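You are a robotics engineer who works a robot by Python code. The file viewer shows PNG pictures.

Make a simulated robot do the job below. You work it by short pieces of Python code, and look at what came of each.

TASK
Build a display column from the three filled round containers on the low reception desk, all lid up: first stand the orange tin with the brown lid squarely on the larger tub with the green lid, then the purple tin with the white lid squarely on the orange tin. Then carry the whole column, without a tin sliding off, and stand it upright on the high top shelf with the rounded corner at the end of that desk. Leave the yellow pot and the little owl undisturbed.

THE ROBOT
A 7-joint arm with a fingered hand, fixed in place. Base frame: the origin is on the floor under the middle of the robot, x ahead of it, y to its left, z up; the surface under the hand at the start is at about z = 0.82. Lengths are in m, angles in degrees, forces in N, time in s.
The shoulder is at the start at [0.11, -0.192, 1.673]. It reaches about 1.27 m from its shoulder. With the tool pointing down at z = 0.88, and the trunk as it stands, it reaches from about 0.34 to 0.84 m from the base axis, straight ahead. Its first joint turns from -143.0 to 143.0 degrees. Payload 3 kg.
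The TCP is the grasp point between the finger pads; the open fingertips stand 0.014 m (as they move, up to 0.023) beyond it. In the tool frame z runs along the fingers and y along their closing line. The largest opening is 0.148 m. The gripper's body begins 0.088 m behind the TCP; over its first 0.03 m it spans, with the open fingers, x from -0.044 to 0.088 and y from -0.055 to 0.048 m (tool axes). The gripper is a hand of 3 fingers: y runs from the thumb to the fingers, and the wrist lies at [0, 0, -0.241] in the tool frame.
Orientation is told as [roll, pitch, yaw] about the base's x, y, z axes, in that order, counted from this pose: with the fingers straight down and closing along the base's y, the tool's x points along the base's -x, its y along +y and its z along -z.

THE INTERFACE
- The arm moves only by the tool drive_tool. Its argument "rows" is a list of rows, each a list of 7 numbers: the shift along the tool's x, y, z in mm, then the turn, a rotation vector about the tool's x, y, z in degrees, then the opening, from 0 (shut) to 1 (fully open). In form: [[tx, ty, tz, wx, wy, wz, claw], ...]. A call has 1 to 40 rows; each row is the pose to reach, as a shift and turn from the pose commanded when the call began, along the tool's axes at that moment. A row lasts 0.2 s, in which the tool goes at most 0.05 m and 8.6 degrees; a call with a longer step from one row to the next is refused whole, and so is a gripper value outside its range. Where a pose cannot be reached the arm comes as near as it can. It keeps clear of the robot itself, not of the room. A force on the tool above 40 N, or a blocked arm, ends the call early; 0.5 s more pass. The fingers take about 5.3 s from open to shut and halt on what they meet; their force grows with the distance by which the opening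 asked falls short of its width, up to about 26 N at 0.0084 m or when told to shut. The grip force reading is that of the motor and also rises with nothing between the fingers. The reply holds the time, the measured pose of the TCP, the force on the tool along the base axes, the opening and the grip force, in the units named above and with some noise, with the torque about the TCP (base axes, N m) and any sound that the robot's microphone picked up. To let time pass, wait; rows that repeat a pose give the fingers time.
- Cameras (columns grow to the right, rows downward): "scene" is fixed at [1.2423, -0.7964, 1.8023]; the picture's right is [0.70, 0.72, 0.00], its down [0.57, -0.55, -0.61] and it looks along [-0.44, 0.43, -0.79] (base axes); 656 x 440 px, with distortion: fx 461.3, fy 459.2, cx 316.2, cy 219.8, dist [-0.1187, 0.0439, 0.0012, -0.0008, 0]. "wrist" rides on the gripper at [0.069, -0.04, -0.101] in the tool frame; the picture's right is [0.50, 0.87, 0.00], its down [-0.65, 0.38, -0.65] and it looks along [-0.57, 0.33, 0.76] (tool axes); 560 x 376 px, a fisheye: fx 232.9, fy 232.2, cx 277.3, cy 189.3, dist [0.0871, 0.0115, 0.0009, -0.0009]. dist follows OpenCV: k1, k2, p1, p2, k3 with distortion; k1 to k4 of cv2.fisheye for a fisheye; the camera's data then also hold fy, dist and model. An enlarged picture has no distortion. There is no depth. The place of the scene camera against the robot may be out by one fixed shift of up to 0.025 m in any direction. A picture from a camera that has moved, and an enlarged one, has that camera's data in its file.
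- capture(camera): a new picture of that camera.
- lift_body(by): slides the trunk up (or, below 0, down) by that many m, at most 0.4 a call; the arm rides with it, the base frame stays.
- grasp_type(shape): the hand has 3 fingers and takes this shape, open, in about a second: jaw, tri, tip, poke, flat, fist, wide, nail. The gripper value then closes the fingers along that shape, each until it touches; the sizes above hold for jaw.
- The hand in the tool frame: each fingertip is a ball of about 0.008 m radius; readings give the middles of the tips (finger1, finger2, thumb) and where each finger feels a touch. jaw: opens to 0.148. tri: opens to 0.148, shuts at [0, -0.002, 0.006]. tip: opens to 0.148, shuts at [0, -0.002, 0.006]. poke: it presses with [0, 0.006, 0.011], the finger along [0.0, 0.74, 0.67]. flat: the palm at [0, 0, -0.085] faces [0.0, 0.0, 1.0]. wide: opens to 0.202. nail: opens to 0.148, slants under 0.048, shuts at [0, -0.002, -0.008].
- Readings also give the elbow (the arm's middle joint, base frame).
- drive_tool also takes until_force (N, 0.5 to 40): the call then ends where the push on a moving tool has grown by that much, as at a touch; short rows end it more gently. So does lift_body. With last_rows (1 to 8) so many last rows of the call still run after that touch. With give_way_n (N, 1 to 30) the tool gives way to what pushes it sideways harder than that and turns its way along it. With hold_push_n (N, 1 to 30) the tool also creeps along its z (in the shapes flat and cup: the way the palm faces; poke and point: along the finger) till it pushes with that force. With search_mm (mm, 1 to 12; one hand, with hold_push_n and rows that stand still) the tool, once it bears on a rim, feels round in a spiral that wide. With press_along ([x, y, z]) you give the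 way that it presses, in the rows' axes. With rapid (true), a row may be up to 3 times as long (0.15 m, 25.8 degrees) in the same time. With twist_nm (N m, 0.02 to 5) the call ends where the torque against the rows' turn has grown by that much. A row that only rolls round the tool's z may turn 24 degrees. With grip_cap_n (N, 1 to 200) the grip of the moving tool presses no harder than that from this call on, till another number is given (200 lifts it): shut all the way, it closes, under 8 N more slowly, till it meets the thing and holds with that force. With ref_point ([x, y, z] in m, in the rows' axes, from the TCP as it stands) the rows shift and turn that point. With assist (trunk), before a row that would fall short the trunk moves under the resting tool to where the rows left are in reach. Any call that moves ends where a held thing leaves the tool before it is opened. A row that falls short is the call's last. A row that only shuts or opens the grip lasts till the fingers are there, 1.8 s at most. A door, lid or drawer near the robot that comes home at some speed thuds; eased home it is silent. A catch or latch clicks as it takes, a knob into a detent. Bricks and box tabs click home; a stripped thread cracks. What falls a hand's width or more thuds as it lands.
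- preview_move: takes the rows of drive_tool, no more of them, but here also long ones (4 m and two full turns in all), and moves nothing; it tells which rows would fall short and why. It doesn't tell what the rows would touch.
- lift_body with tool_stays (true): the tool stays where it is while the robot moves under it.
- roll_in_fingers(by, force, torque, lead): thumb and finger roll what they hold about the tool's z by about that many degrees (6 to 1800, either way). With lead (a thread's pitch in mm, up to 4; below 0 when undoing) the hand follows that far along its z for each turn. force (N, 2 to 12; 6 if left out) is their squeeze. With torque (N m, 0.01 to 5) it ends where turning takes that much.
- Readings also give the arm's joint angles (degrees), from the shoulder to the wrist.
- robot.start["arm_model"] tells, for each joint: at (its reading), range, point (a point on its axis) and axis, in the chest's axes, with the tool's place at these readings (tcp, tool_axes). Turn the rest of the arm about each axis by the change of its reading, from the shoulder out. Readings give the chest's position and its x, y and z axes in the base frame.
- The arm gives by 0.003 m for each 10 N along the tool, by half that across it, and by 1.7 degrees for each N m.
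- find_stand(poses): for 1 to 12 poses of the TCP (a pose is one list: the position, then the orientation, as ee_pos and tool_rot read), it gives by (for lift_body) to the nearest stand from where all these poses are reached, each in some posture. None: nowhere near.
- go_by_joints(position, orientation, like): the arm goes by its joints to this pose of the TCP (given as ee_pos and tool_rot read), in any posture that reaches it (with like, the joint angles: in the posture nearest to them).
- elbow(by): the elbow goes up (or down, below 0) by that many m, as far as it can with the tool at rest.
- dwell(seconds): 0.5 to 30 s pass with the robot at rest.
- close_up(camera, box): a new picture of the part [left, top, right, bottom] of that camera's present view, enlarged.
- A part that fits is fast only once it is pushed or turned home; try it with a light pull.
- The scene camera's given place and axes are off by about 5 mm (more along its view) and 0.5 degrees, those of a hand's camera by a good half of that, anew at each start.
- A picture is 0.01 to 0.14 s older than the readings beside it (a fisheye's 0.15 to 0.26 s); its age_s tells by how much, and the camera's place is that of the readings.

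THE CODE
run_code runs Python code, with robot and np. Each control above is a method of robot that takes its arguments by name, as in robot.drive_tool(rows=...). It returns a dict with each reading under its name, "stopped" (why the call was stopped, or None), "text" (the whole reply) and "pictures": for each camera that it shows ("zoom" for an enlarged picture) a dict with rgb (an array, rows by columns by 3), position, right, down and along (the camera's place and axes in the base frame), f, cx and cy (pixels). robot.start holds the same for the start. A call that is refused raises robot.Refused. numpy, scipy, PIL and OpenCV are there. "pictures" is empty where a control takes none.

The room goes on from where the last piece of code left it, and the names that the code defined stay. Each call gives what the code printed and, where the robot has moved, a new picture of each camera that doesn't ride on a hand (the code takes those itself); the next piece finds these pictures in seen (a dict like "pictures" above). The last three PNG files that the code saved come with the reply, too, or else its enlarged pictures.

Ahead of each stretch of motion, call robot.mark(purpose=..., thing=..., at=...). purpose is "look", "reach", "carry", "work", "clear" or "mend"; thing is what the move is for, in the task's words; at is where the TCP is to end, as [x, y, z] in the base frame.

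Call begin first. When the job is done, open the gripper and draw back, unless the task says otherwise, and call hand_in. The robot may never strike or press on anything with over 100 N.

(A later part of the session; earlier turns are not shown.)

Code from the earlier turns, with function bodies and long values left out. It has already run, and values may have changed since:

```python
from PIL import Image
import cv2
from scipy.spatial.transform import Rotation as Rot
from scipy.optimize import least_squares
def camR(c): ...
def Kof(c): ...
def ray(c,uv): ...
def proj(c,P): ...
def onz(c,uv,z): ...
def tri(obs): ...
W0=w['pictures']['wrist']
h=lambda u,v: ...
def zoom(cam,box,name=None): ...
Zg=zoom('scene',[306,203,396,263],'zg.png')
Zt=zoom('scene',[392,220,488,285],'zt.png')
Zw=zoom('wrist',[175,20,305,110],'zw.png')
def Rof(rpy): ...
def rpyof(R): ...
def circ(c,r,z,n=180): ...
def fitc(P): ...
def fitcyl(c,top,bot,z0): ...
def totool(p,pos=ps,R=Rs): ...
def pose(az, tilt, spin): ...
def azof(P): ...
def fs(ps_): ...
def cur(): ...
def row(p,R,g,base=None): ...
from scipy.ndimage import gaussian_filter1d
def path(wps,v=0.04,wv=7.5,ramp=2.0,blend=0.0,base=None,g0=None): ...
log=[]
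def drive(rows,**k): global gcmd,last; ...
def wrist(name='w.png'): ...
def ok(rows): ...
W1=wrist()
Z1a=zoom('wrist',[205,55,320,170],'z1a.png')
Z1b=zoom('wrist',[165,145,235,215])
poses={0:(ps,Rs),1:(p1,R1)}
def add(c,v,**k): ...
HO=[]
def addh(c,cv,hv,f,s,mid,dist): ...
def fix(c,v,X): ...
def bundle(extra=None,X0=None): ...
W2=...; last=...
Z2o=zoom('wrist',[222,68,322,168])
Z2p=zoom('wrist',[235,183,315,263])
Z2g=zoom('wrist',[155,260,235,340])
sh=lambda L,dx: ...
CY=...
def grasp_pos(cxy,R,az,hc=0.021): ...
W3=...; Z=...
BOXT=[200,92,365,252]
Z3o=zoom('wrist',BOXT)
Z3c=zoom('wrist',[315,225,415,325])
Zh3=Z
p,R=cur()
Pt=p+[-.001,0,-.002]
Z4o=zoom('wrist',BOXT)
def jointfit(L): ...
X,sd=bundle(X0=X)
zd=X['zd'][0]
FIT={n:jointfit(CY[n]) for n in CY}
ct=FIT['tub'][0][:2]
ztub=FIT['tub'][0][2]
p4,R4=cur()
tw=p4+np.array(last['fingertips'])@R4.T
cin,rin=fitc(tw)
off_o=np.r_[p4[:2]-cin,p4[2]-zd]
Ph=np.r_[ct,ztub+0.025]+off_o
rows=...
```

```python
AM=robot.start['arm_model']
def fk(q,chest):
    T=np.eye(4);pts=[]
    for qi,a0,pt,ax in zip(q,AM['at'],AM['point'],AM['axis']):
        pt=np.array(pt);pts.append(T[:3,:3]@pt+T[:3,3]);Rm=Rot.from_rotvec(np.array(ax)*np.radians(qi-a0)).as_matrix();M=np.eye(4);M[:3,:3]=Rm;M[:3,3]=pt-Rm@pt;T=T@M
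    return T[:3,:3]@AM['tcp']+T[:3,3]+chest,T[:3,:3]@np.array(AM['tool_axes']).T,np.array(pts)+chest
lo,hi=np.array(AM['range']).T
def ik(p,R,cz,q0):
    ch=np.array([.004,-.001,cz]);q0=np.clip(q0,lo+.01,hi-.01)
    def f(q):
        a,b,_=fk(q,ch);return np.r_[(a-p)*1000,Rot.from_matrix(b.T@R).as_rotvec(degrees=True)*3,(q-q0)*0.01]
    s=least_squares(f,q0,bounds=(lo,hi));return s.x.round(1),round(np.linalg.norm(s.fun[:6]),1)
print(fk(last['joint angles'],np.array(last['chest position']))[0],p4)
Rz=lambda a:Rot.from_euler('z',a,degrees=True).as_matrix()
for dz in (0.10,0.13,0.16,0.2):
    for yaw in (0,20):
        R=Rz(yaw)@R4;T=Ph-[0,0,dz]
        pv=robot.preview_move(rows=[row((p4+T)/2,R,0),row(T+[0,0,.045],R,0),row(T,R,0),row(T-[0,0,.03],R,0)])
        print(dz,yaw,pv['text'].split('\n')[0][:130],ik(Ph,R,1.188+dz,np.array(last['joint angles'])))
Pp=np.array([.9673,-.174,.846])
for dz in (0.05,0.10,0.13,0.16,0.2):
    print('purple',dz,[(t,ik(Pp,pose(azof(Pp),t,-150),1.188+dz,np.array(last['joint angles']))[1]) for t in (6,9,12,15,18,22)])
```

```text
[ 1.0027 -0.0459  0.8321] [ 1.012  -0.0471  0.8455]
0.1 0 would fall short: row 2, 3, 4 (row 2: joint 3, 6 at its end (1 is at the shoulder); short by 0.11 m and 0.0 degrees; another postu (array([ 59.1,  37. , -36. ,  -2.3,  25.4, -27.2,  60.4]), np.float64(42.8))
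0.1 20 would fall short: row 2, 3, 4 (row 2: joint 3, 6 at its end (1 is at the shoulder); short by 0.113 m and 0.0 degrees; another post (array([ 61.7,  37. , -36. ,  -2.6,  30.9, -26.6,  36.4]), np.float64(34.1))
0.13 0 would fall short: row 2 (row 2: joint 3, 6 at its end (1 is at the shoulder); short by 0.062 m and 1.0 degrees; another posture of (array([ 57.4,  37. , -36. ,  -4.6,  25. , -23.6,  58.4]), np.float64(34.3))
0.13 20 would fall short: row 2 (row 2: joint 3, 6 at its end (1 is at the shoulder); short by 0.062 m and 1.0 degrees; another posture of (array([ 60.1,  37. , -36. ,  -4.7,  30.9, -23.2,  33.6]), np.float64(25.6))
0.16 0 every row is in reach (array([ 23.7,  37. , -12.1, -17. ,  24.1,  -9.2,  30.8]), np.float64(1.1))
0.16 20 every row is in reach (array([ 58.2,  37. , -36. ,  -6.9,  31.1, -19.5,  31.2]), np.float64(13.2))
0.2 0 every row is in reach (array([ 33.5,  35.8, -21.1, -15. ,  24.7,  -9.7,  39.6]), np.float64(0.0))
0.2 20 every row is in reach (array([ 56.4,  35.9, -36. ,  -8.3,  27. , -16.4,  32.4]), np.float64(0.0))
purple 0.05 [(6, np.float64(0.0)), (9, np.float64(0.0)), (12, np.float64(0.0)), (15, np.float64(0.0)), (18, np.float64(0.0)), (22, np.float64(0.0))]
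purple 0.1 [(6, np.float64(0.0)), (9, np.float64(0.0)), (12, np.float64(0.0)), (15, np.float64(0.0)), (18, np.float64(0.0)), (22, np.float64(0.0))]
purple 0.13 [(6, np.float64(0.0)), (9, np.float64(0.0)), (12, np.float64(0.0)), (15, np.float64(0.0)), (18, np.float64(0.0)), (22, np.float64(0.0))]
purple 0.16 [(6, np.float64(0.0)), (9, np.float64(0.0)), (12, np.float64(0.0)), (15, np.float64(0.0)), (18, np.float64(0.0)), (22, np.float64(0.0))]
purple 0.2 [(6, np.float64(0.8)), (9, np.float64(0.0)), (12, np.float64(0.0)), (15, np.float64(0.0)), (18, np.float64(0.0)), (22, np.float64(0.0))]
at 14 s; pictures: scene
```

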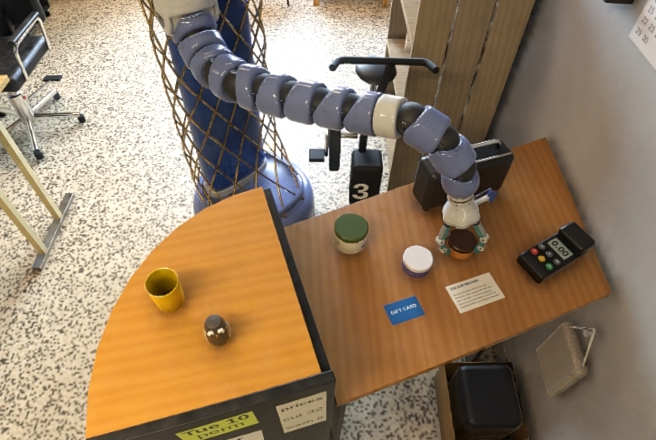

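```python
robot.mark(purpose='carry',thing='orange tin with the brown lid',at=(Ph-[0,0,.025]).tolist())
last=robot.lift_body(by=0.2);log.append(last);print(last['text'])
W5=wrist('w5.png');poses[5]=cur();Z5o=zoom('wrist',BOXT)
print('change in hand',np.abs(Z5o['rgb'][200:450,150:450].astype(float)-Z4o['rgb'][200:450,150:450]).mean())
rows=path([(Ph+[.03,.025,.025],R4,0,0.035),(Ph,R4,0,0.02)],blend=0.6,ramp=2.5)
if last['finger_gap']>0.06 and ok(rows):
    drive(rows);W6=wrist();poses[6]=cur()
    Z6o=zoom('wrist',BOXT);Z6t=zoom('wrist',[200,55,365,215]);Image.fromarray(np.hstack([Z4o['rgb'],Z6o['rgb'],Z6t['rgb']])).save('z.png')
    Zh6=zoom('scene',[298,180,418,260]);Image.fromarray(Zh6['rgb']).resize((1312,888),Image.LANCZOS).save('zh.png')
```

```text
time_s: 17.1
ee_pos: [1.011, -0.0493, 1.0443]
tool_rot: [8.2, 13.8, -139.8]
contact_force: [-0.2, -0.4, -1.2]
torque: [0.01, 0.0, -0.01]
finger_gap: 0.0667
grip_force: 14.2
shape: jaw
fingertips: [[0.0351, 0.0199, 0.0058], [-0.0352, 0.0199, 0.0061], [0.0002, -0.0426, 0.007]]
touch: [[0.0313, 0.0175, 0.005], [-0.0309, 0.0163, 0.0066], [0.0003, -0.0362, 0.0062]]
joint angles: [12.3, 31.3, -14.7, 2.1, -0.5, -28.6, 68.1]
elbow: [0.6771, -0.1356, 1.3282]
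trunk travel left (down, up): [-0.591, 0.299]
chest position: [0.0038, -0.0014, 1.3862]
chest axes: [[1.0, 0.0, -0.0026], [0.0, 1.0, 0.0011], [0.0026, -0.0011, 1.0]]
change in hand 21.823595555555556
time_s: 20.8
ee_pos: [0.7992, -0.2376, 0.9394]
tool_rot: [8.2, 13.8, -139.8]
contact_force: [-0.2, 0.0, -1.2]
torque: [-0.02, -0.01, 0.0]
finger_gap: 0.0667
grip_force: 14.1
shape: jaw
fingertips: [[0.0351, 0.0199, 0.0058], [-0.0352, 0.0199, 0.0061], [0.0002, -0.0426, 0.007]]
touch: [[0.0315, 0.017, 0.0055], [-0.0315, 0.017, 0.0057], [-0.0002, -0.0372, 0.0062]]
joint angles: [24.3, 11.7, -30.3, 25.3, -55.3, -39.3, 21.1]
elbow: [0.5103, -0.1171, 1.1249]
joints allow a turn about the tool's z of: [150.0, -190.0]
trunk travel left (down, up): [-0.591, 0.299]
chest position: [0.003, -0.002, 1.3865]
chest axes: [[1.0, 0.0, -0.0018], [0.0, 1.0, 0.0013], [0.0018, -0.0013, 1.0]]
at 21 s; pictures: scene, w.png, z.png, zh.png
```

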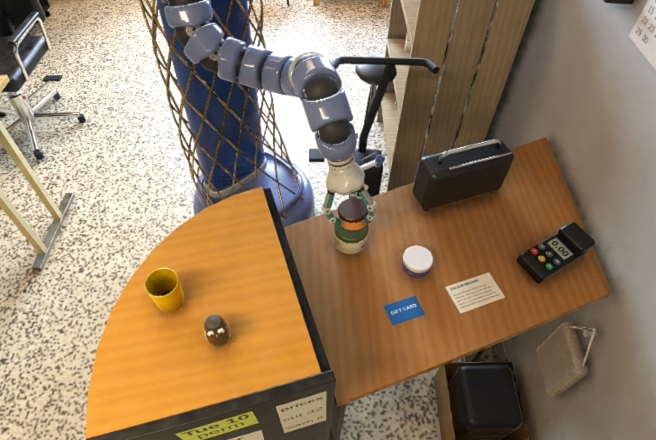

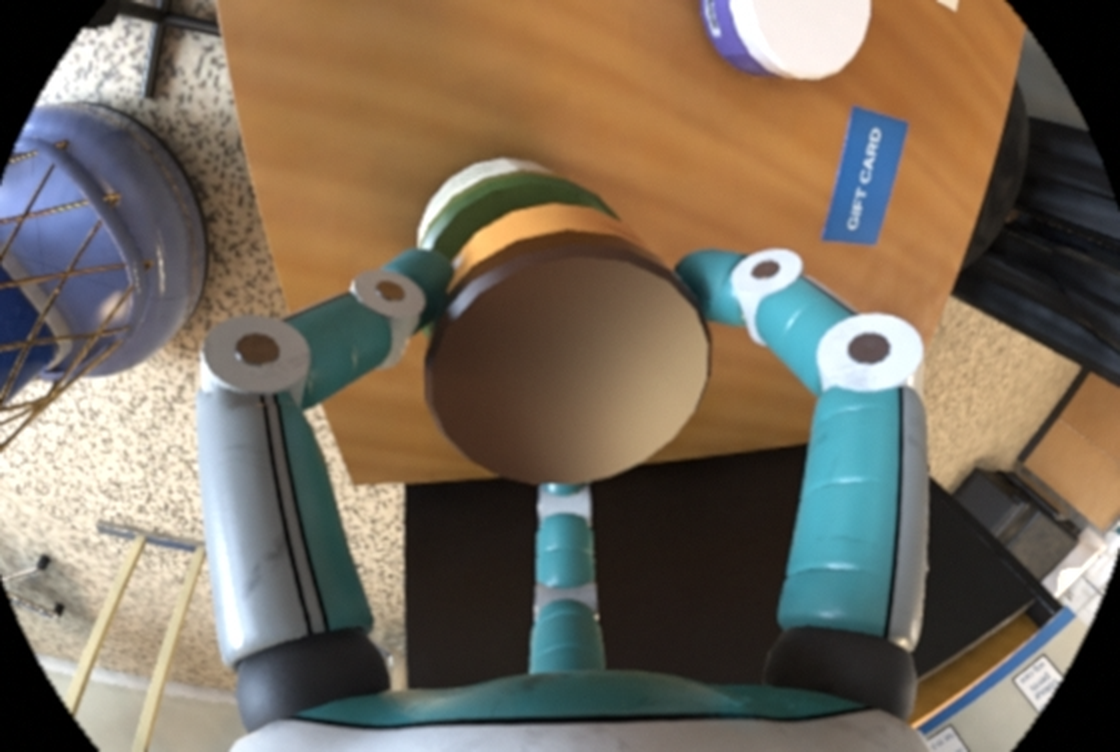

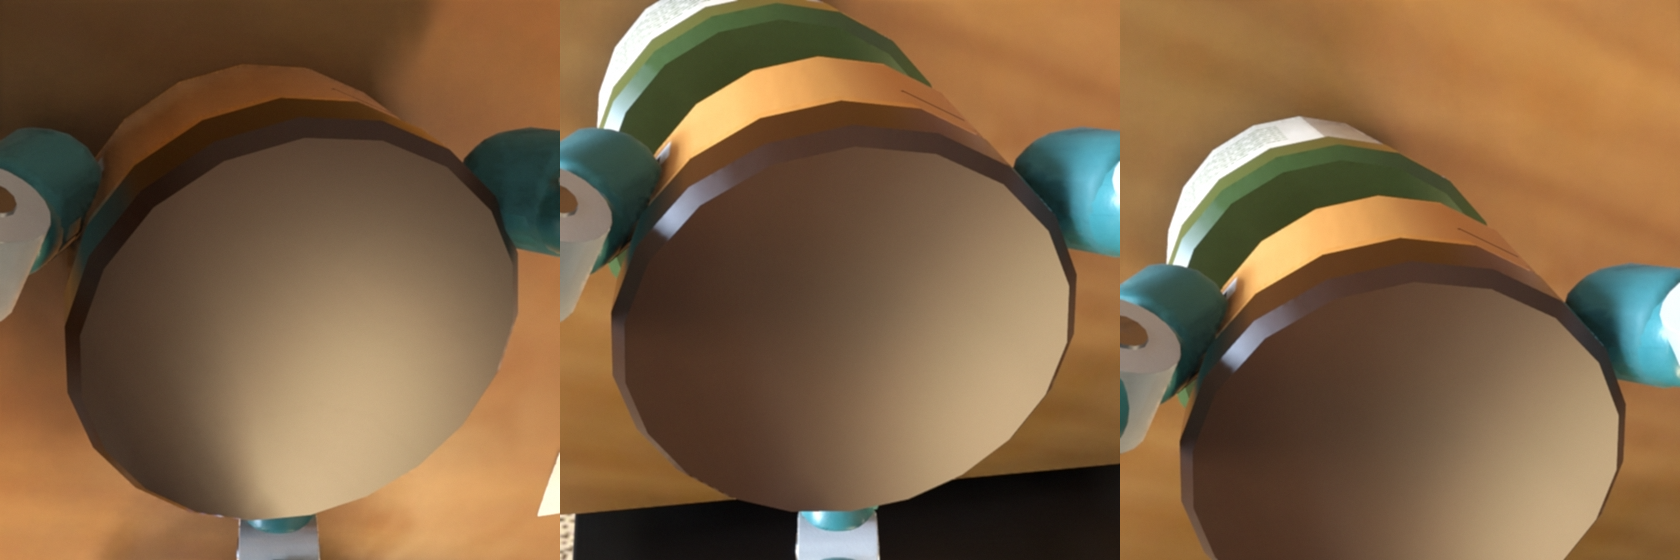

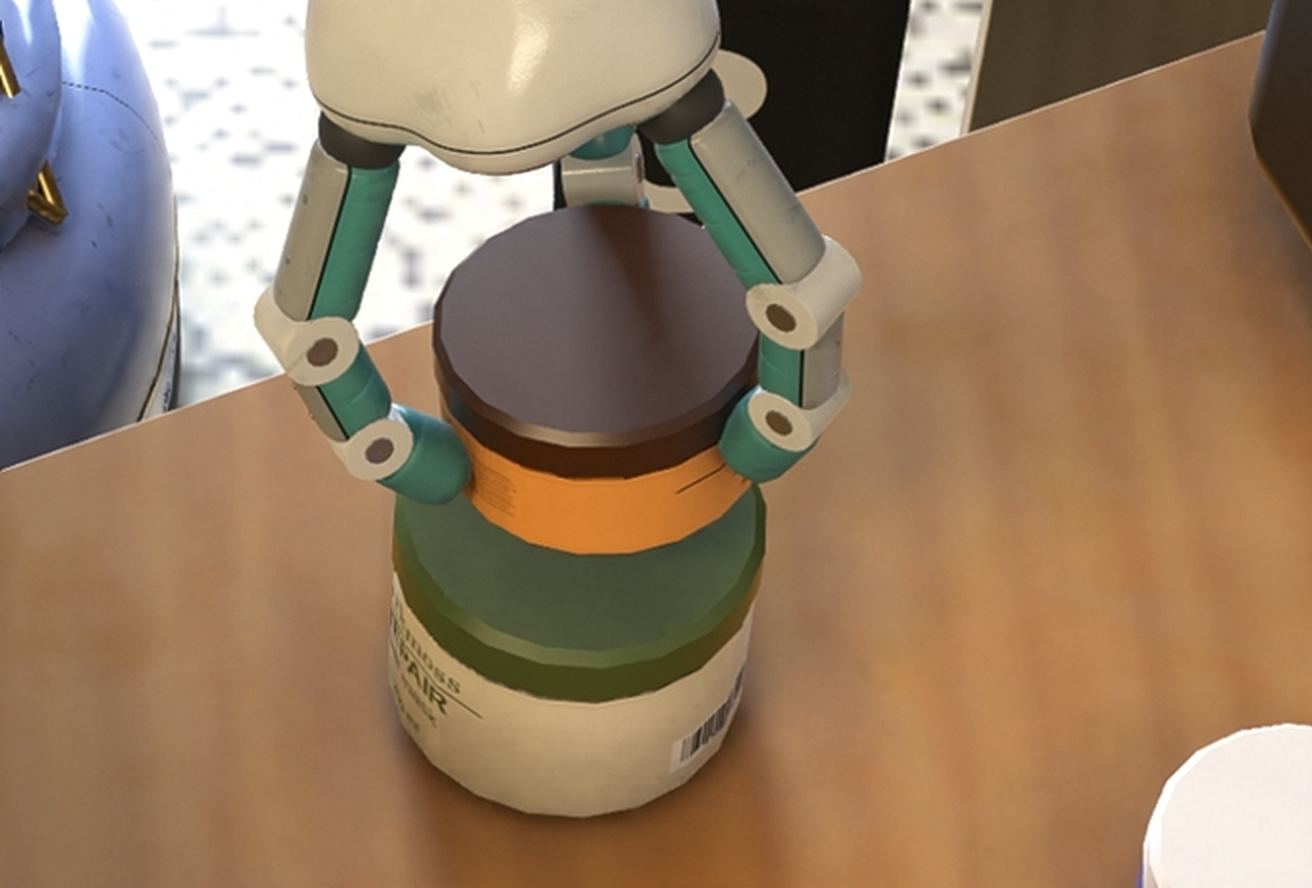

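```python
def onplane(c,uv,p0,n):
    d=ray(c,uv);t=((p0-c['position'])@n)/(d@n);return c['position']+d*t[:,None]
def posefit(L,x0,rt,rb,hb):
    L=[(fix(c,v,X),t,b) for c,v,t,b in L]
    def f(x):
        n=np.r_[x[3:5],1.];n/=np.linalg.norm(n);r=[]
        for c,t,b in L:
            r.append(np.linalg.norm(onplane(c,t,x[:3],n)-x[:3],axis=1)-rt)
            if b: r.append(np.linalg.norm(onplane(c,b,x[:3]-hb*n,n)-(x[:3]-hb*n),axis=1)-rb)
        return np.concatenate(r)
    s=least_squares(f,np.r_[x0,0,0]);n=np.r_[s.x[3:5],1.];n/=np.linalg.norm(n)
    return s.x[:3],n,round(np.abs(s.fun).max(),4)
add(W6,6,g1=h(822,240),g2=h(853,107),g3=h(908,121),g4=h(877,245),d2=h(353,483))
addh(Zh6,'s',6,'f1',1,h(781,317),h(777,423));addh(Zh6,'s',6,'f2',-1,h(321,352),h(379,450))
addh(W6,6,6,'f1',-1,h(868,347),h(765,269))
X,sd=bundle(X0=X);zd=X['zd'][0];print(zd,X['w'],X['s'],X[('h',6)],X['s1'])
CY['tub'].append((Z6t,6,sh([(1192,258),(1210,222),(1245,190),(1290,168),(1340,159),(1388,166),(1432,185),(1466,210)],1120),sh([(1183,190),(1212,152),(1253,127),(1300,116),(1345,121)],1120)))
FIT={n:jointfit(CY[n]) for n in CY};[print(n,FIT[n]) for n in FIT]
for c,v,t,b in CY['tub']: print(v,fitc(onz(fix(c,v,X),t,FIT['tub'][0][2])))
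c,v,t,b=CY['orange'][2];xo=fitcyl(fix(c,v,X),t,b,zd+.0015)[0];print('view3',xo)
L4=[(Z4o,4,[(80,338),(101,268),(152,205),(222,160),(303,137),(382,140),(446,164),(492,207),(514,262),(515,322),(499,379),(466,431),(419,473),(363,504),(301,518),(239,517),(178,498),(126,460),(91,405)],[(127,120),(180,83),(240,65),(307,68)])]
L6=[(Z6o,6,sh([(625,315),(652,253),(707,198),(778,162),(856,147),(932,153),(995,183),(1042,229),(1067,285),(1068,342),(1050,398),(1015,445),(965,481),(909,503),(847,511),(785,505),(724,480),(672,438),(636,382)],560),sh([(695,103),(752,70),(817,56),(882,63)],560))]
S6=[(Zh6,'s',[h(*u) for u in [(440,325),(452,275),(500,232),(560,209),(640,208),(700,226),(745,375),(700,411),(640,431),(580,433),(520,420),(470,390)]],[h(*u) for u in [(490,520),(535,546),(590,555),(640,552),(690,535),(725,510)]])]
print('4',posefit(L4,[1.013,-.047,.86],xo[3],xo[4],xo[2]))
print('6',posefit(L6,[.8,-.238,.955],xo[3],xo[4],xo[2]))
print('6+s',posefit(L6+S6,[.8,-.238,.955],xo[3],xo[4],xo[2]))
```

```text
rms 0.7261052299749716 big []
0.8208917319443505 [-0.0002 -0.0018  0.0009  0.0016 -0.0021  0.0054] [-0.0059  0.0092 -0.      0.0035 -0.0005  0.0029] [ 0.0617 -0.045   0.055  -0.012 ] [ 0.6593 -0.393   1.0417]
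tub (array([ 0.7994, -0.2386,  0.8893,  0.0402,  0.0417,  0.8241]), np.float64(0.00147881653205683))
purple (array([ 0.9673, -0.174 ,  0.8612,  0.0349,  0.0349,  0.8206]), np.float64(0.0009837081563053435))
orange (array([ 1.0136, -0.0477,  0.861 ,  0.035 ,  0.036 ,  0.8226]), np.float64(0.0017389539236765533))
s (array([ 0.7989, -0.2384]), np.float64(0.0400960374044898))
1 (array([ 0.7994, -0.2383]), np.float64(0.04008201383957704))
2 (array([ 0.8003, -0.239 ]), np.float64(0.039947931309831756))
6 (array([ 0.8002, -0.2382]), np.float64(0.039475720869368465))
view3 [ 1.0141 -0.0454  0.042   0.0337  0.0335]
4 (array([ 1.0126, -0.0471,  0.8658]), array([-0.044 ,  0.0208,  0.9988]), np.float64(0.0008))
6 (array([ 0.7981, -0.2354,  0.9578]), array([-0.195 ,  0.0064,  0.9808]), np.float64(0.002))
6+s (array([ 0.799 , -0.2369,  0.957 ]), array([-0.1035, -0.0188,  0.9945]), np.float64(0.0025))
at 21 s; pictures: none, as the robot has not moved
```

```python
def show(imgs,name,s=1):
    H=max(i.shape[0] for i in imgs);im=np.hstack([np.pad(i,((0,H-i.shape[0]),(0,0),(0,0))) for i in imgs])
    Image.fromarray(im).resize((int(im.shape[1]*s),int(im.shape[0]*s)),Image.LANCZOS).save(name)
def gam(im,g=0.6): return (255*(im/255.)**g).astype(np.uint8)
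def dots(im,uv,col=(255,0,0),r=2):
    im=np.ascontiguousarray(im).copy()
    for u in uv: cv2.circle(im,(int(round(u[0])),int(round(u[1]))),r,col,-1)
    return im
print({k:v for k,v in Z6o.items() if k!='rgb'})
show([dots(gam(Z3o['rgb']),CY['orange'][2][2]),dots(gam(Z6o['rgb']),L6[0][2])],'z.png',1.4)
```

```text
{'position': array([ 0.7982, -0.1691,  1.0467]), 'right': array([ 0.9021, -0.3598,  0.2384]), 'down': array([-0.4314, -0.7342,  0.5241]), 'along': array([-0.0135, -0.5757, -0.8175]), 'f': 731.9, 'cx': 260.9, 'cy': 341.8, 'age_s': 0.238}
at 21 s; pictures: z.png
```

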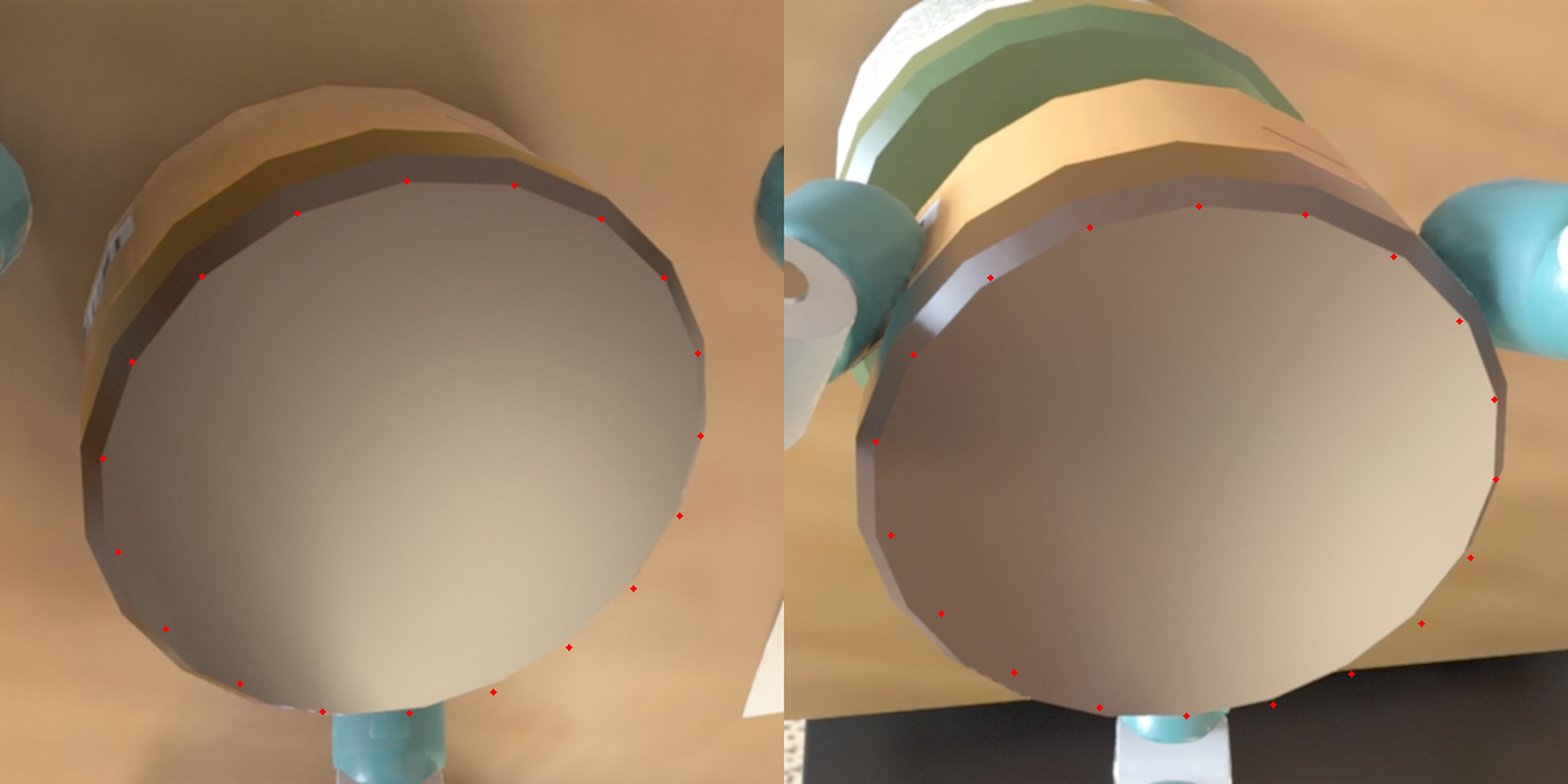

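```python
from scipy.ndimage import map_coordinates
NS=20
_k=np.repeat(np.arange(NS),4);_t=np.tile([.15,.38,.62,.85],NS)
def ringpts(pz,shape,eps=0.):
    # pz: top centre xyz, tilt nx, ny, yaw ; shape: rt,R,c,hl,Rb,hb
    n=np.r_[pz[3:5],1.];n/=np.linalg.norm(n);ex=np.cross([0,1,0],n);ex/=np.linalg.norm(ex);ey=np.cross(n,ex)
    a0=pz[5]+_k*2*np.pi/NS;a1=a0+2*np.pi/NS;t=_t+eps
    e=((1-t)*np.cos(a0)+t*np.cos(a1))[:,None]*ex+((1-t)*np.sin(a0)+t*np.sin(a1))[:,None]*ey
    rt,R,c,hl,Rb,hb=shape
    return np.array([pz[:3]+e*r-n*d for r,d in((rt,0),(R,c),(R,hl),(Rb,hb))]),e,n
def edges(c,pz,shape,w,rings=(0,1,2,3),mask=None):
    P,e,n=ringpts(pz,shape);P2=ringpts(pz,shape,.05)[0];out=[]
    im=cv2.GaussianBlur(np.sqrt(c['rgb'].astype(np.float32)),(0,0),1.0);H,Wd=im.shape[:2]
    for j in rings:
        v=c['position']-P[j];dist=np.linalg.norm(v,axis=1);v/=dist[:,None];side=(v*e).sum(1)
        vis=[np.ones(len(e),bool),side+v@n>0.45,side>0.1,side>0.1][j]
        u=proj(c,P[j]);tg=proj(c,P2[j])-u;tg/=np.linalg.norm(tg,axis=1,keepdims=True);nr=np.c_[-tg[:,1],tg[:,0]]
        wp=max(2.,w*c['f']/dist.mean());s=np.arange(-wp,wp+.01,.25)
        for i in np.where(vis)[0]:
            if not(5<u[i,0]<Wd-5 and 5<u[i,1]<H-5): continue
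            q=u[i]+s[:,None]*nr[i];pr=np.c_[[map_coordinates(im[...,k],[q[:,1],q[:,0]],order=1,mode='nearest') for k in range(3)]].T
            if ((pr[:,2]>pr[:,0]*1.12)&(pr[:,1]>pr[:,0]*1.12)).any(): continue
            if mask is not None and mask(u[i]): continue
            g=np.linalg.norm(gaussian_filter1d(pr,2,axis=0,order=1,mode='nearest'),axis=1)*4;k=np.argmax(g)
            if g[k]>0.08 and 1<k<len(s)-2: out.append((j,i,q[k],nr[i]))
    return out
def efit(cams,pz,shape,free,ws=(.002,.0015,.001,.0008),rings=(0,1,2,3),masks=None):
    x=np.r_[pz,shape].astype(float);free=list(free)
    for it,w in enumerate(ws):
        E=[edges(c,x[:6],x[6:],w,rings,masks[k] if masks else None) for k,c in enumerate(cams)]
        A=[[np.array(z_) for z_ in zip(*e)] for e in E];xs=x.copy()
        def f(y):
            xx=xs.copy();xx[free]=y;P=ringpts(xx[:6],xx[6:])[0]
            return np.concatenate([((proj(c,P[a[0],a[1]])-a[2])*a[3]).sum(1)*np.linalg.norm(c['position']-xs[:3])/c['f']/0.0003 for c,a in zip(cams,A)]+[(y-xs[free])*1.0])
        best=None
        for dy in ((0,.08,.16,.24) if 5 in free and it<2 else (0,)):
            x0=x.copy();x0[5]+=dy;s=least_squares(f,x0[free],loss='cauchy',x_scale=np.array([.001]*3+[.02]*3+[.001]*6)[free])
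            if best is None or s.cost<best.cost: best=s
        x[free]=best.x
    return x[:6],x[6:],float(np.median(np.abs(best.fun))*0.3),[len(e) for e in E]
def overlay(c,pz,shape,im=None):
    P,e,n=ringpts(pz,shape);im=gam(c['rgb'],.75) if im is None else im
    for j in range(4):
        v=c['position']-P[j];side=(v*e).sum(1);im=dots(im,proj(c,P[j][side>(0 if j else -9)]),(255,0,0),1)
    return im
SH={};PZ={};ims=[]
for n,L,s0 in [('orange',[(Zt,'s'),(Z2o,2),(Z3o,3),(Z1a,1)],[.035,.0368,.002,.012,.036,.039]),('purple',[(Zt,'s'),(Z2p,2),(Z1a,1),(Zw,0)],[.035,.0368,.002,.012,.036,.039]),('tub',[(Zg,'s'),(Z1b,1),(Z2g,2)],[.0402,.0428,.0025,.015,.042,.065])]:
    cams=[fix(c,v,X) for c,v in L]
    PZ[n],SH[n],e,m=efit(cams,np.r_[FIT[n][0][:3],0,0,0],s0,[0,1,2,5,6,7,8,9,10,11]);print(n,PZ[n],SH[n],e,m)
    ims.append([overlay(c,PZ[n],SH[n]) for c in cams[:3]])
for i in range(3): show(ims[i],f'o{i}.png',.9)
```

```text
orange [ 1.0132 -0.0475  0.8618  0.      0.     -0.0138] [0.0352 0.037  0.0028 0.0126 0.0361 0.0383] 0.2013825285501685 [199, 178, 157, 160]
purple [ 0.9669 -0.174   0.8627  0.      0.     -0.1137] [0.0359 0.0373 0.0036 0.0132 0.0363 0.0394] 0.24965706763981071 [202, 154, 197, 201]
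tub [ 0.7993 -0.2387  0.8893  0.      0.     -0.0742] [0.0404 0.043  0.0029 0.0157 0.0417 0.0652] 0.15511130934979037 [203, 202, 135]
at 21 s; pictures: o0.png, o1.png, o2.png
```

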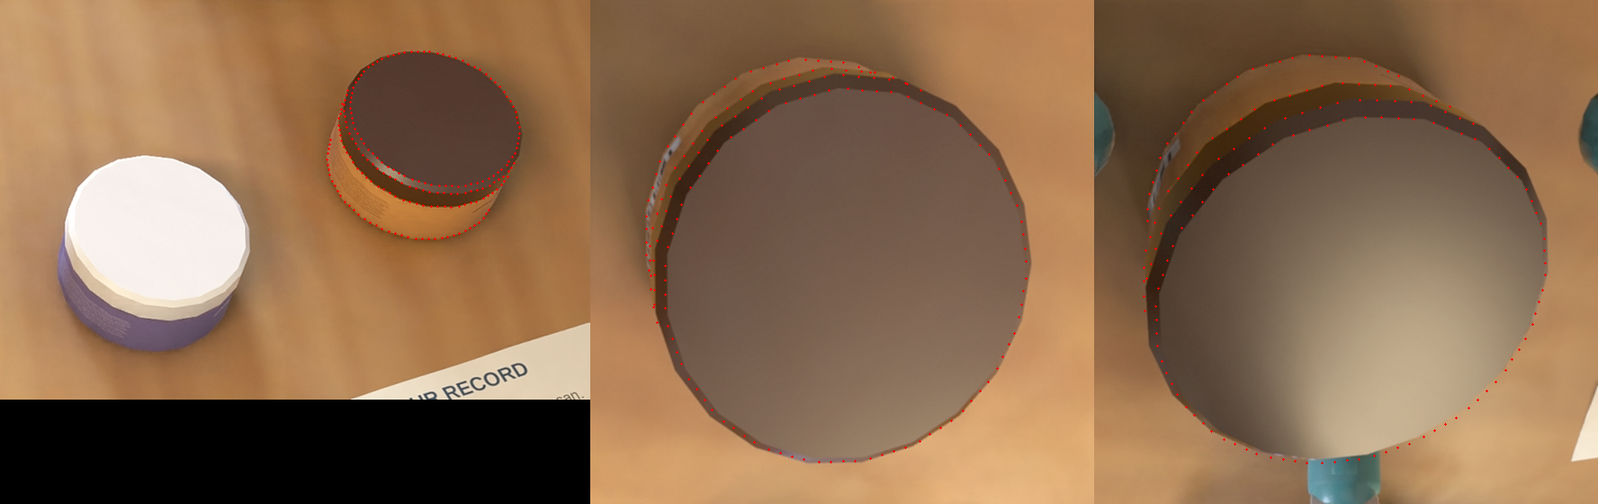

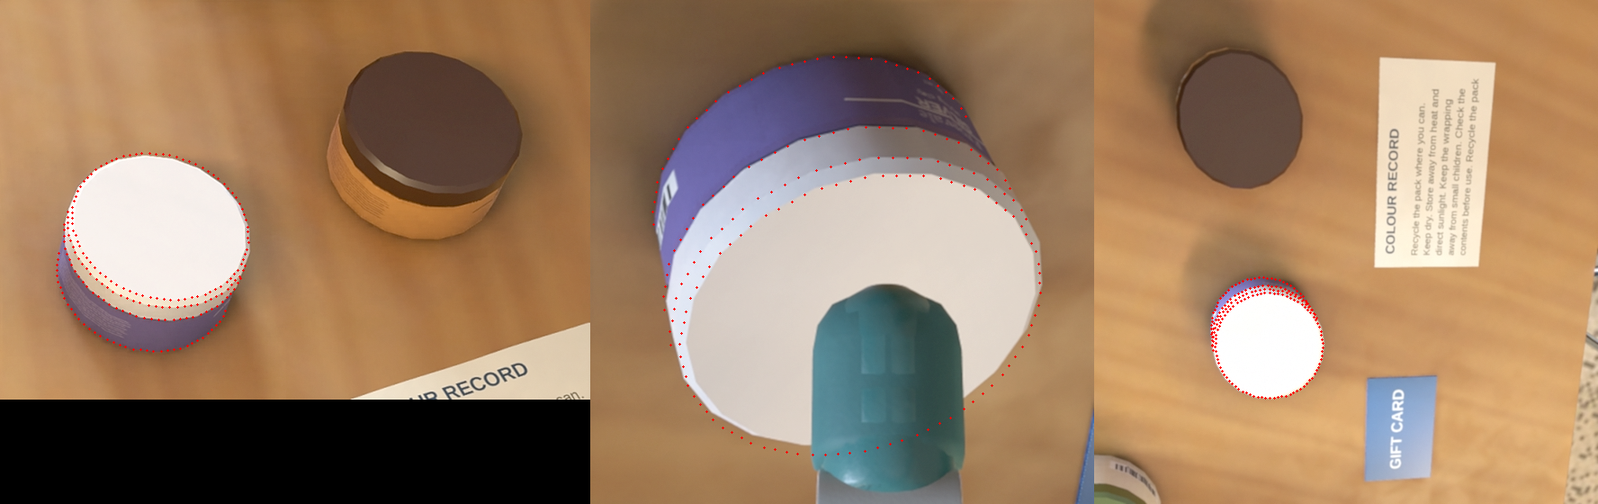

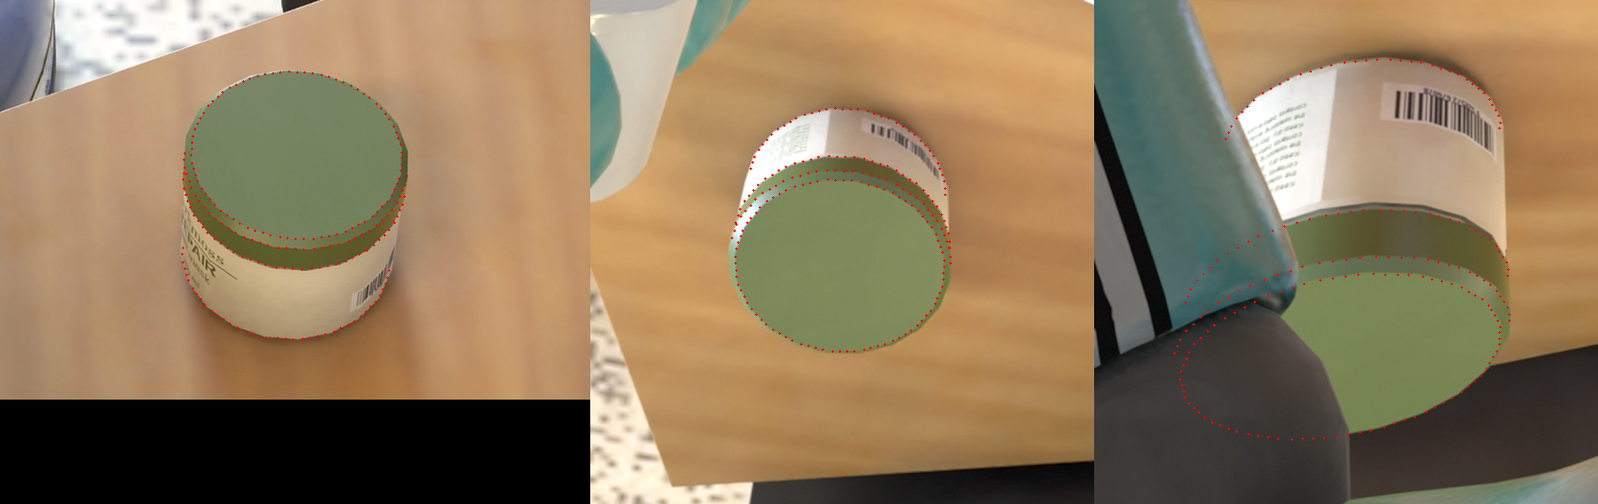

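```python
def setN(n):
    global NS,_k,_t
    NS=n;_k=np.repeat(np.arange(NS),4);_t=np.tile([.15,.38,.62,.85],NS)
for n_ in (16,18,20):
    setN(n_);print(n_,efit([fix(Z3o,3,X)],PZ['orange'],SH['orange'],[0,1,5,6,7,8,9,10,11],ws=(.0015,.001,.001,.0008,.0006)))
setN(18)
pz3,sh3,_,_=efit([fix(Z3o,3,X)],PZ['orange'],SH['orange'],[0,1,5,6,7,8,9,10,11],ws=(.0015,.001,.001,.0008,.0006))
print('4',efit([fix(Z4o,4,X)],pz3,sh3,range(6),ws=(.0015,.001,.001,.0008,.0006)))
best=None
for nx in (-.05,-.1,-.15):
    for dx in (-.002,0):
        r=efit([fix(Z6o,6,X)],np.r_[pz3[:3]+poses[6][0]-p4+[dx,0,.001],nx,0,pz3[5]],sh3,range(6),ws=(.002,.0015,.001,.001,.0008,.0006));print(r[0],r[2:])
        if best is None or r[2]<best[2]: best=r
pz6=best[0]
r2=efit([fix(Zh6,'s',X)],pz6,sh3,[0,1,3,4,5],ws=(.0015,.001,.001,.0008));print('scene',r2)
show([overlay(fix(Z6o,6,X),pz6,sh3),overlay(fix(Zh6,'s',X),pz6,sh3)],'z.png',1.2)
```

```text
16 (array([ 1.0135, -0.047 ,  0.8618,  0.    ,  0.    ,  0.0203]), array([0.0349, 0.0369, 0.0024, 0.012 , 0.036 , 0.0379]), 0.13376861286818947, [125])
18 (array([ 1.0135, -0.0471,  0.8618,  0.    ,  0.    ,  0.0098]), array([0.0348, 0.0368, 0.0023, 0.0119, 0.0356, 0.0389]), 0.16067466717433979, [141])
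20 (array([ 1.0135, -0.047 ,  0.8618,  0.    ,  0.    , -0.0114]), array([0.0347, 0.0367, 0.0023, 0.0119, 0.0358, 0.0375]), 0.025588007018488197, [156])
4 (array([ 1.0129, -0.0467,  0.8636,  0.0093,  0.0624, -0.045 ]), array([0.0348, 0.0368, 0.0023, 0.0119, 0.0356, 0.0389]), 0.25851339386080346, [106])
[ 0.7981 -0.2371  0.9558 -0.1247 -0.0174  0.0858] (0.11221151325731185, [135])
[ 0.7981 -0.2371  0.9558 -0.1241 -0.018   0.047 ] (0.1338950630306378, [136])
[ 0.7981 -0.2371  0.9558 -0.1249 -0.0179  0.055 ] (0.1227488814931621, [137])
[ 0.7981 -0.2371  0.9558 -0.1245 -0.0174 -0.0145] (0.1467673103305636, [136])
[ 0.7981 -0.2371  0.9558 -0.1245 -0.0172 -0.0139] (0.1462553226574179, [136])
[ 0.7982 -0.2371  0.9558 -0.1238 -0.0176 -0.093 ] (0.1410345646469628, [136])
scene (array([ 0.7974, -0.2372,  0.9558, -0.1134, -0.0234,  0.1071]), array([0.0348, 0.0368, 0.0023, 0.0119, 0.0356, 0.0389]), 0.20800291455295677, [167])
at 21 s; pictures: z.png
```

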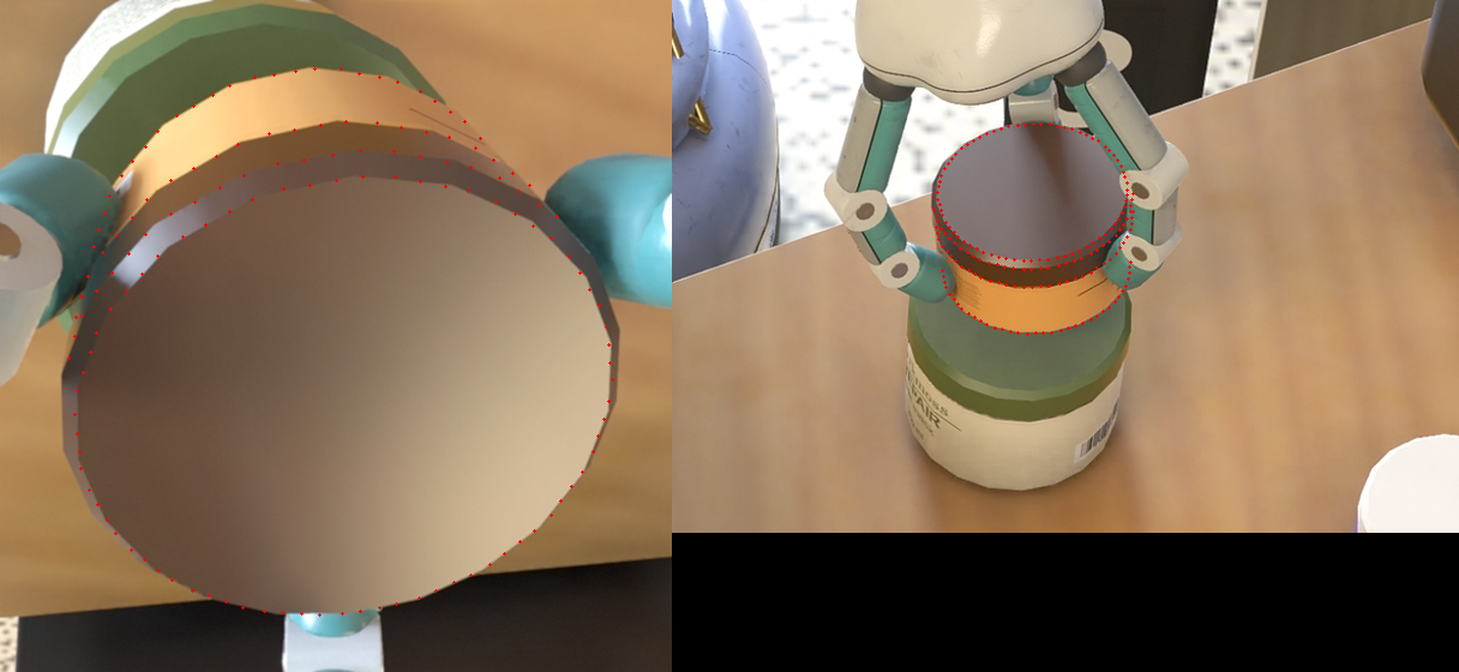

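```python
setN(20)
pz3,sh3,_,_=efit([fix(Z3o,3,X)],PZ['orange'],SH['orange'],[0,1,5,6,7,8,9,10,11],ws=(.0015,.001,.001,.0008,.0006))
def multi(c,pz,shape,free=range(6),tries=((0,0,0),(-.05,0,0),(-.1,0,0),(-.1,-.002,0),(-.15,-.002,0),(-.03,0,-.001),(-.03,.001,0))):
    best=None
    for nx,dx,dy in tries:
        r=efit([c],pz+np.array([dx,dy,0,nx,0,0]),shape,free,ws=(.002,.0015,.001,.001,.0008,.0006))
        if best is None or r[2]<best[2]: best=r
    return best
for v,c in ((3,Z3o),(4,Z4o),(5,Z5o),(6,Z6o)):
    r=multi(fix(c,v,X),pz3+np.r_[poses[v][0]-p4 if v>4 else [0,0,0],0,0,0],sh3);print(v,r[0],r[2:],'in tool',totool(r[0][:3],*poses[v]))
pz6=r[0]
Z7o=zoom('wrist',BOXT);r=multi(fix(Z7o,6,X),pz6,sh3,tries=((0,0,0),));print('now',r[0],r[2:])
```

```text
3 [ 1.0135 -0.047   0.8618 -0.0034 -0.0005 -0.0108] (0.020967816928441536, [156]) in tool [ 0.0035  0.0014 -0.0139]
4 [ 1.0123 -0.049   0.8634 -0.0079 -0.0041 -0.0174] (0.02843964520159863, [146]) in tool [ 0.0033  0.0042 -0.0172]
5 [ 1.0115 -0.0466  1.0617 -0.1247 -0.0181 -0.0424] (0.029467420249062418, [151]) in tool [ 0.0062  0.0006 -0.0165]
6 [ 0.7981 -0.237   0.9559 -0.1239 -0.0174 -0.0448] (0.03037085366454857, [151]) in tool [ 0.0035  0.0012 -0.0161]
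now [ 0.7981 -0.237   0.9559 -0.1248 -0.0169 -0.0455] (0.03390212941377378, [152])
at 21 s; pictures: 149_zoom.png
```

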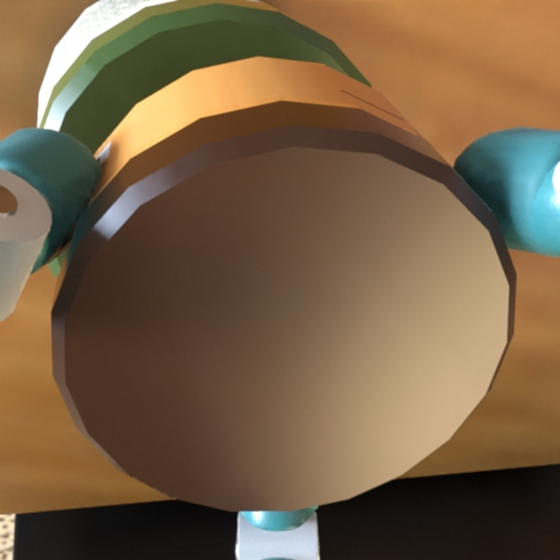

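```python
for v,c in ((0,W0),(1,W1),(2,W2),(3,Z3o),(4,Z4o),(5,Z5o),(6,Z6o)): print(v,totool(c['position'],*poses[v]),(camR(c)@poses[v][1])[2])
def level(n):
    n=np.array(n,float)/np.linalg.norm(n);ax=np.cross(n,[0,0,1]);s=np.linalg.norm(ax)
    return Rot.from_rotvec(ax/s*np.arcsin(s)).as_matrix() if s>1e-9 else np.eye(3)
cams=[fix(c,v,X) for c,v in [(Zg,'s'),(Z1b,1),(Z2g,2)]]
PZ['tub'],SH['tub'],e,m=efit(cams,PZ['tub'],SH['tub'],[0,1,2,5,6,7,8,9,10,11],ws=(.001,.001,.0008,.0008));print(PZ['tub'],SH['tub'],e)
print('tub in view6',efit([fix(Z6t,6,X)],PZ['tub'],SH['tub'],[0,1],ws=(.001,.001,.0008),masks=[lambda u:u[1]>190+max(0,200-u[0])*.5])[0])
print('tub in scene',efit([fix(Zg,'s',X)],PZ['tub'],SH['tub'],[0,1],ws=(.001,.001,.0008))[0])
print('tin in scene',efit([fix(Zh6,'s',X)],pz6,sh3,[0,1],ws=(.001,.001,.0008))[0])
p6,R6=cur();Q=level(np.r_[pz6[3:5],1]);Rl=Q@R6
top_t=np.r_[PZ['tub'][:2],PZ['tub'][2]+0.0405]
Pl=top_t+Q@(p6+X[('v',6)][:3]-pz6[:3])-X[('v',6)][:3];print(Pl,rpyof(Rl),X[('v',6)])
rows=path([(Pl+[0,0,.006],Rl,0,0.008)],wv=3,ramp=1);print(ok(rows+[row(Pl-[0,0,.004],Rl,0)]))
```

```text
0 [ 0.0695 -0.0411 -0.1045] [-0.5676  0.3273  0.7554]
1 [ 0.0659 -0.0394 -0.1017] [-0.5673  0.3279  0.7554]
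2 [ 0.0685 -0.0381 -0.1033] [-0.5673  0.3255  0.7565]
3 [ 0.0674 -0.0391 -0.1019] [-0.5656  0.3274  0.757 ]
4 [ 0.0661 -0.0378 -0.1021] [-0.5667  0.3266  0.7565]
5 [ 0.0707 -0.0397 -0.1012] [-0.5662  0.3263  0.7569]
6 [ 0.0678 -0.039  -0.1004] [-0.5659  0.3264  0.7571]
[ 0.7993 -0.2387  0.8893  0.      0.     -0.0743] [0.0404 0.043  0.0029 0.0157 0.0417 0.0652] 0.14987212092787508
tub in view6 [ 0.7998 -0.2392  0.8893  0.      0.     -0.0743]
tub in scene [ 0.7992 -0.2385  0.8893  0.      0.     -0.0743]
tin in scene [ 0.7977 -0.2374  0.9559 -0.1239 -0.0174 -0.0448]
[ 0.7984 -0.2396  0.9133] [   4.3719    7.7391 -140.5166] [ 0.     -0.0001  0.0004 -0.0003 -0.0002 -0.    ]
True
at 21 s; pictures: scene
```

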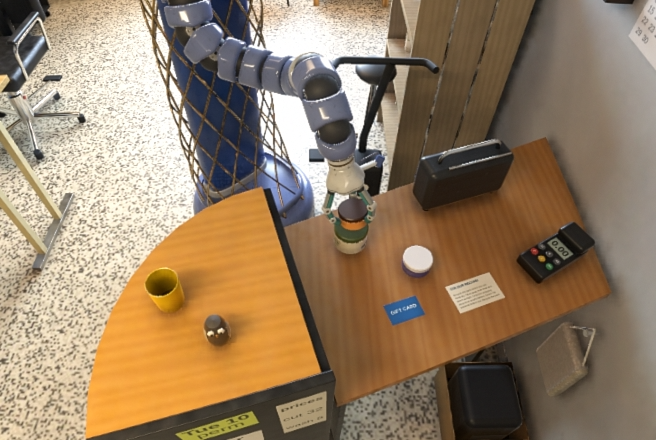

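```python
Pl=Pl+[.0003,0,0]
rows=path([(Pl+[0,0,.005],Rl,0,0.005),(Pl-[0,0,.004],Rl,0,0.0015)],wv=2,ramp=0.5)
robot.mark(purpose='carry',thing='orange tin with the brown lid',at=Pl.tolist())
drive(rows,until_force=2.5);poses[7]=cur()
Z7o=zoom('wrist',BOXT);Z7t=zoom('wrist',[200,70,365,230]);Zh7=zoom('scene',[306,195,396,255])
r=multi(fix(Z7o,7,X),np.r_[top_t,0,0,pz6[5]],sh3,tries=((0,0,0),(0,.0015,0),(0,-.0015,0),(0,0,.0015),(0,0,-.0015)));pz7=r[0];print(r[0],r[2:])
print('tub in view7',efit([fix(Z7t,7,X)],np.r_[pz7[:2],pz7[2]-.0405,PZ['tub'][3:]],SH['tub'],[0,1],ws=(.0015,.001,.0008),masks=[lambda u:u[1]>170+max(0,200-u[0])*.5])[0])
print('tin in scene',efit([fix(Zh7,'s',X)],np.r_[top_t,0,0,pz6[5]],sh3,[0,1],ws=(.0015,.001,.0008))[0])
show([Z7t['rgb'],Zh7['rgb']],'z.png',1.2)
```

```text
time_s: 23.5
ee_pos: [0.7997, -0.2397, 0.9133]
tool_rot: [4.1, 7.7, -140.6]
contact_force: [-0.7, -0.3, 1.0]
torque: [0.05, -0.02, 0.01]
finger_gap: 0.0672
grip_force: 13.7
shape: jaw
fingertips: [[0.0351, 0.0199, 0.0058], [-0.0346, 0.019, 0.0051], [0.0002, -0.0426, 0.007]]
touch: [[0.0315, 0.0169, 0.0054], [-0.0313, 0.0156, 0.0062], [-0.0005, -0.0383, 0.006]]
joint angles: [31.6, 12.2, -31.8, 21.5, -55.0, -39.2, 26.9]
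elbow: [0.5257, -0.1404, 1.129]
joints allow a turn about the tool's z of: [140.0, -200.0]
trunk travel left (down, up): [-0.596, 0.294]
chest position: [0.0022, -0.0011, 1.3926]
chest axes: [[1.0, 0.0, -0.0017], [0.0, 1.0, 0.0013], [0.0017, -0.0013, 1.0]]
stopped in row 11: the force on the tool changed by as much as was asked; the commanded pose now lies on the row's line, as far along as the tool got
[ 0.7997 -0.2381  0.9291  0.0019  0.0019 -0.0511] (0.029065132283390412, [152])
tub in view7 [ 0.7996 -0.2382  0.8886  0.      0.     -0.0743]
tin in scene [ 0.7997 -0.2399  0.9298  0.      0.     -0.0448]
at 23 s; pictures: scene, z.png
```

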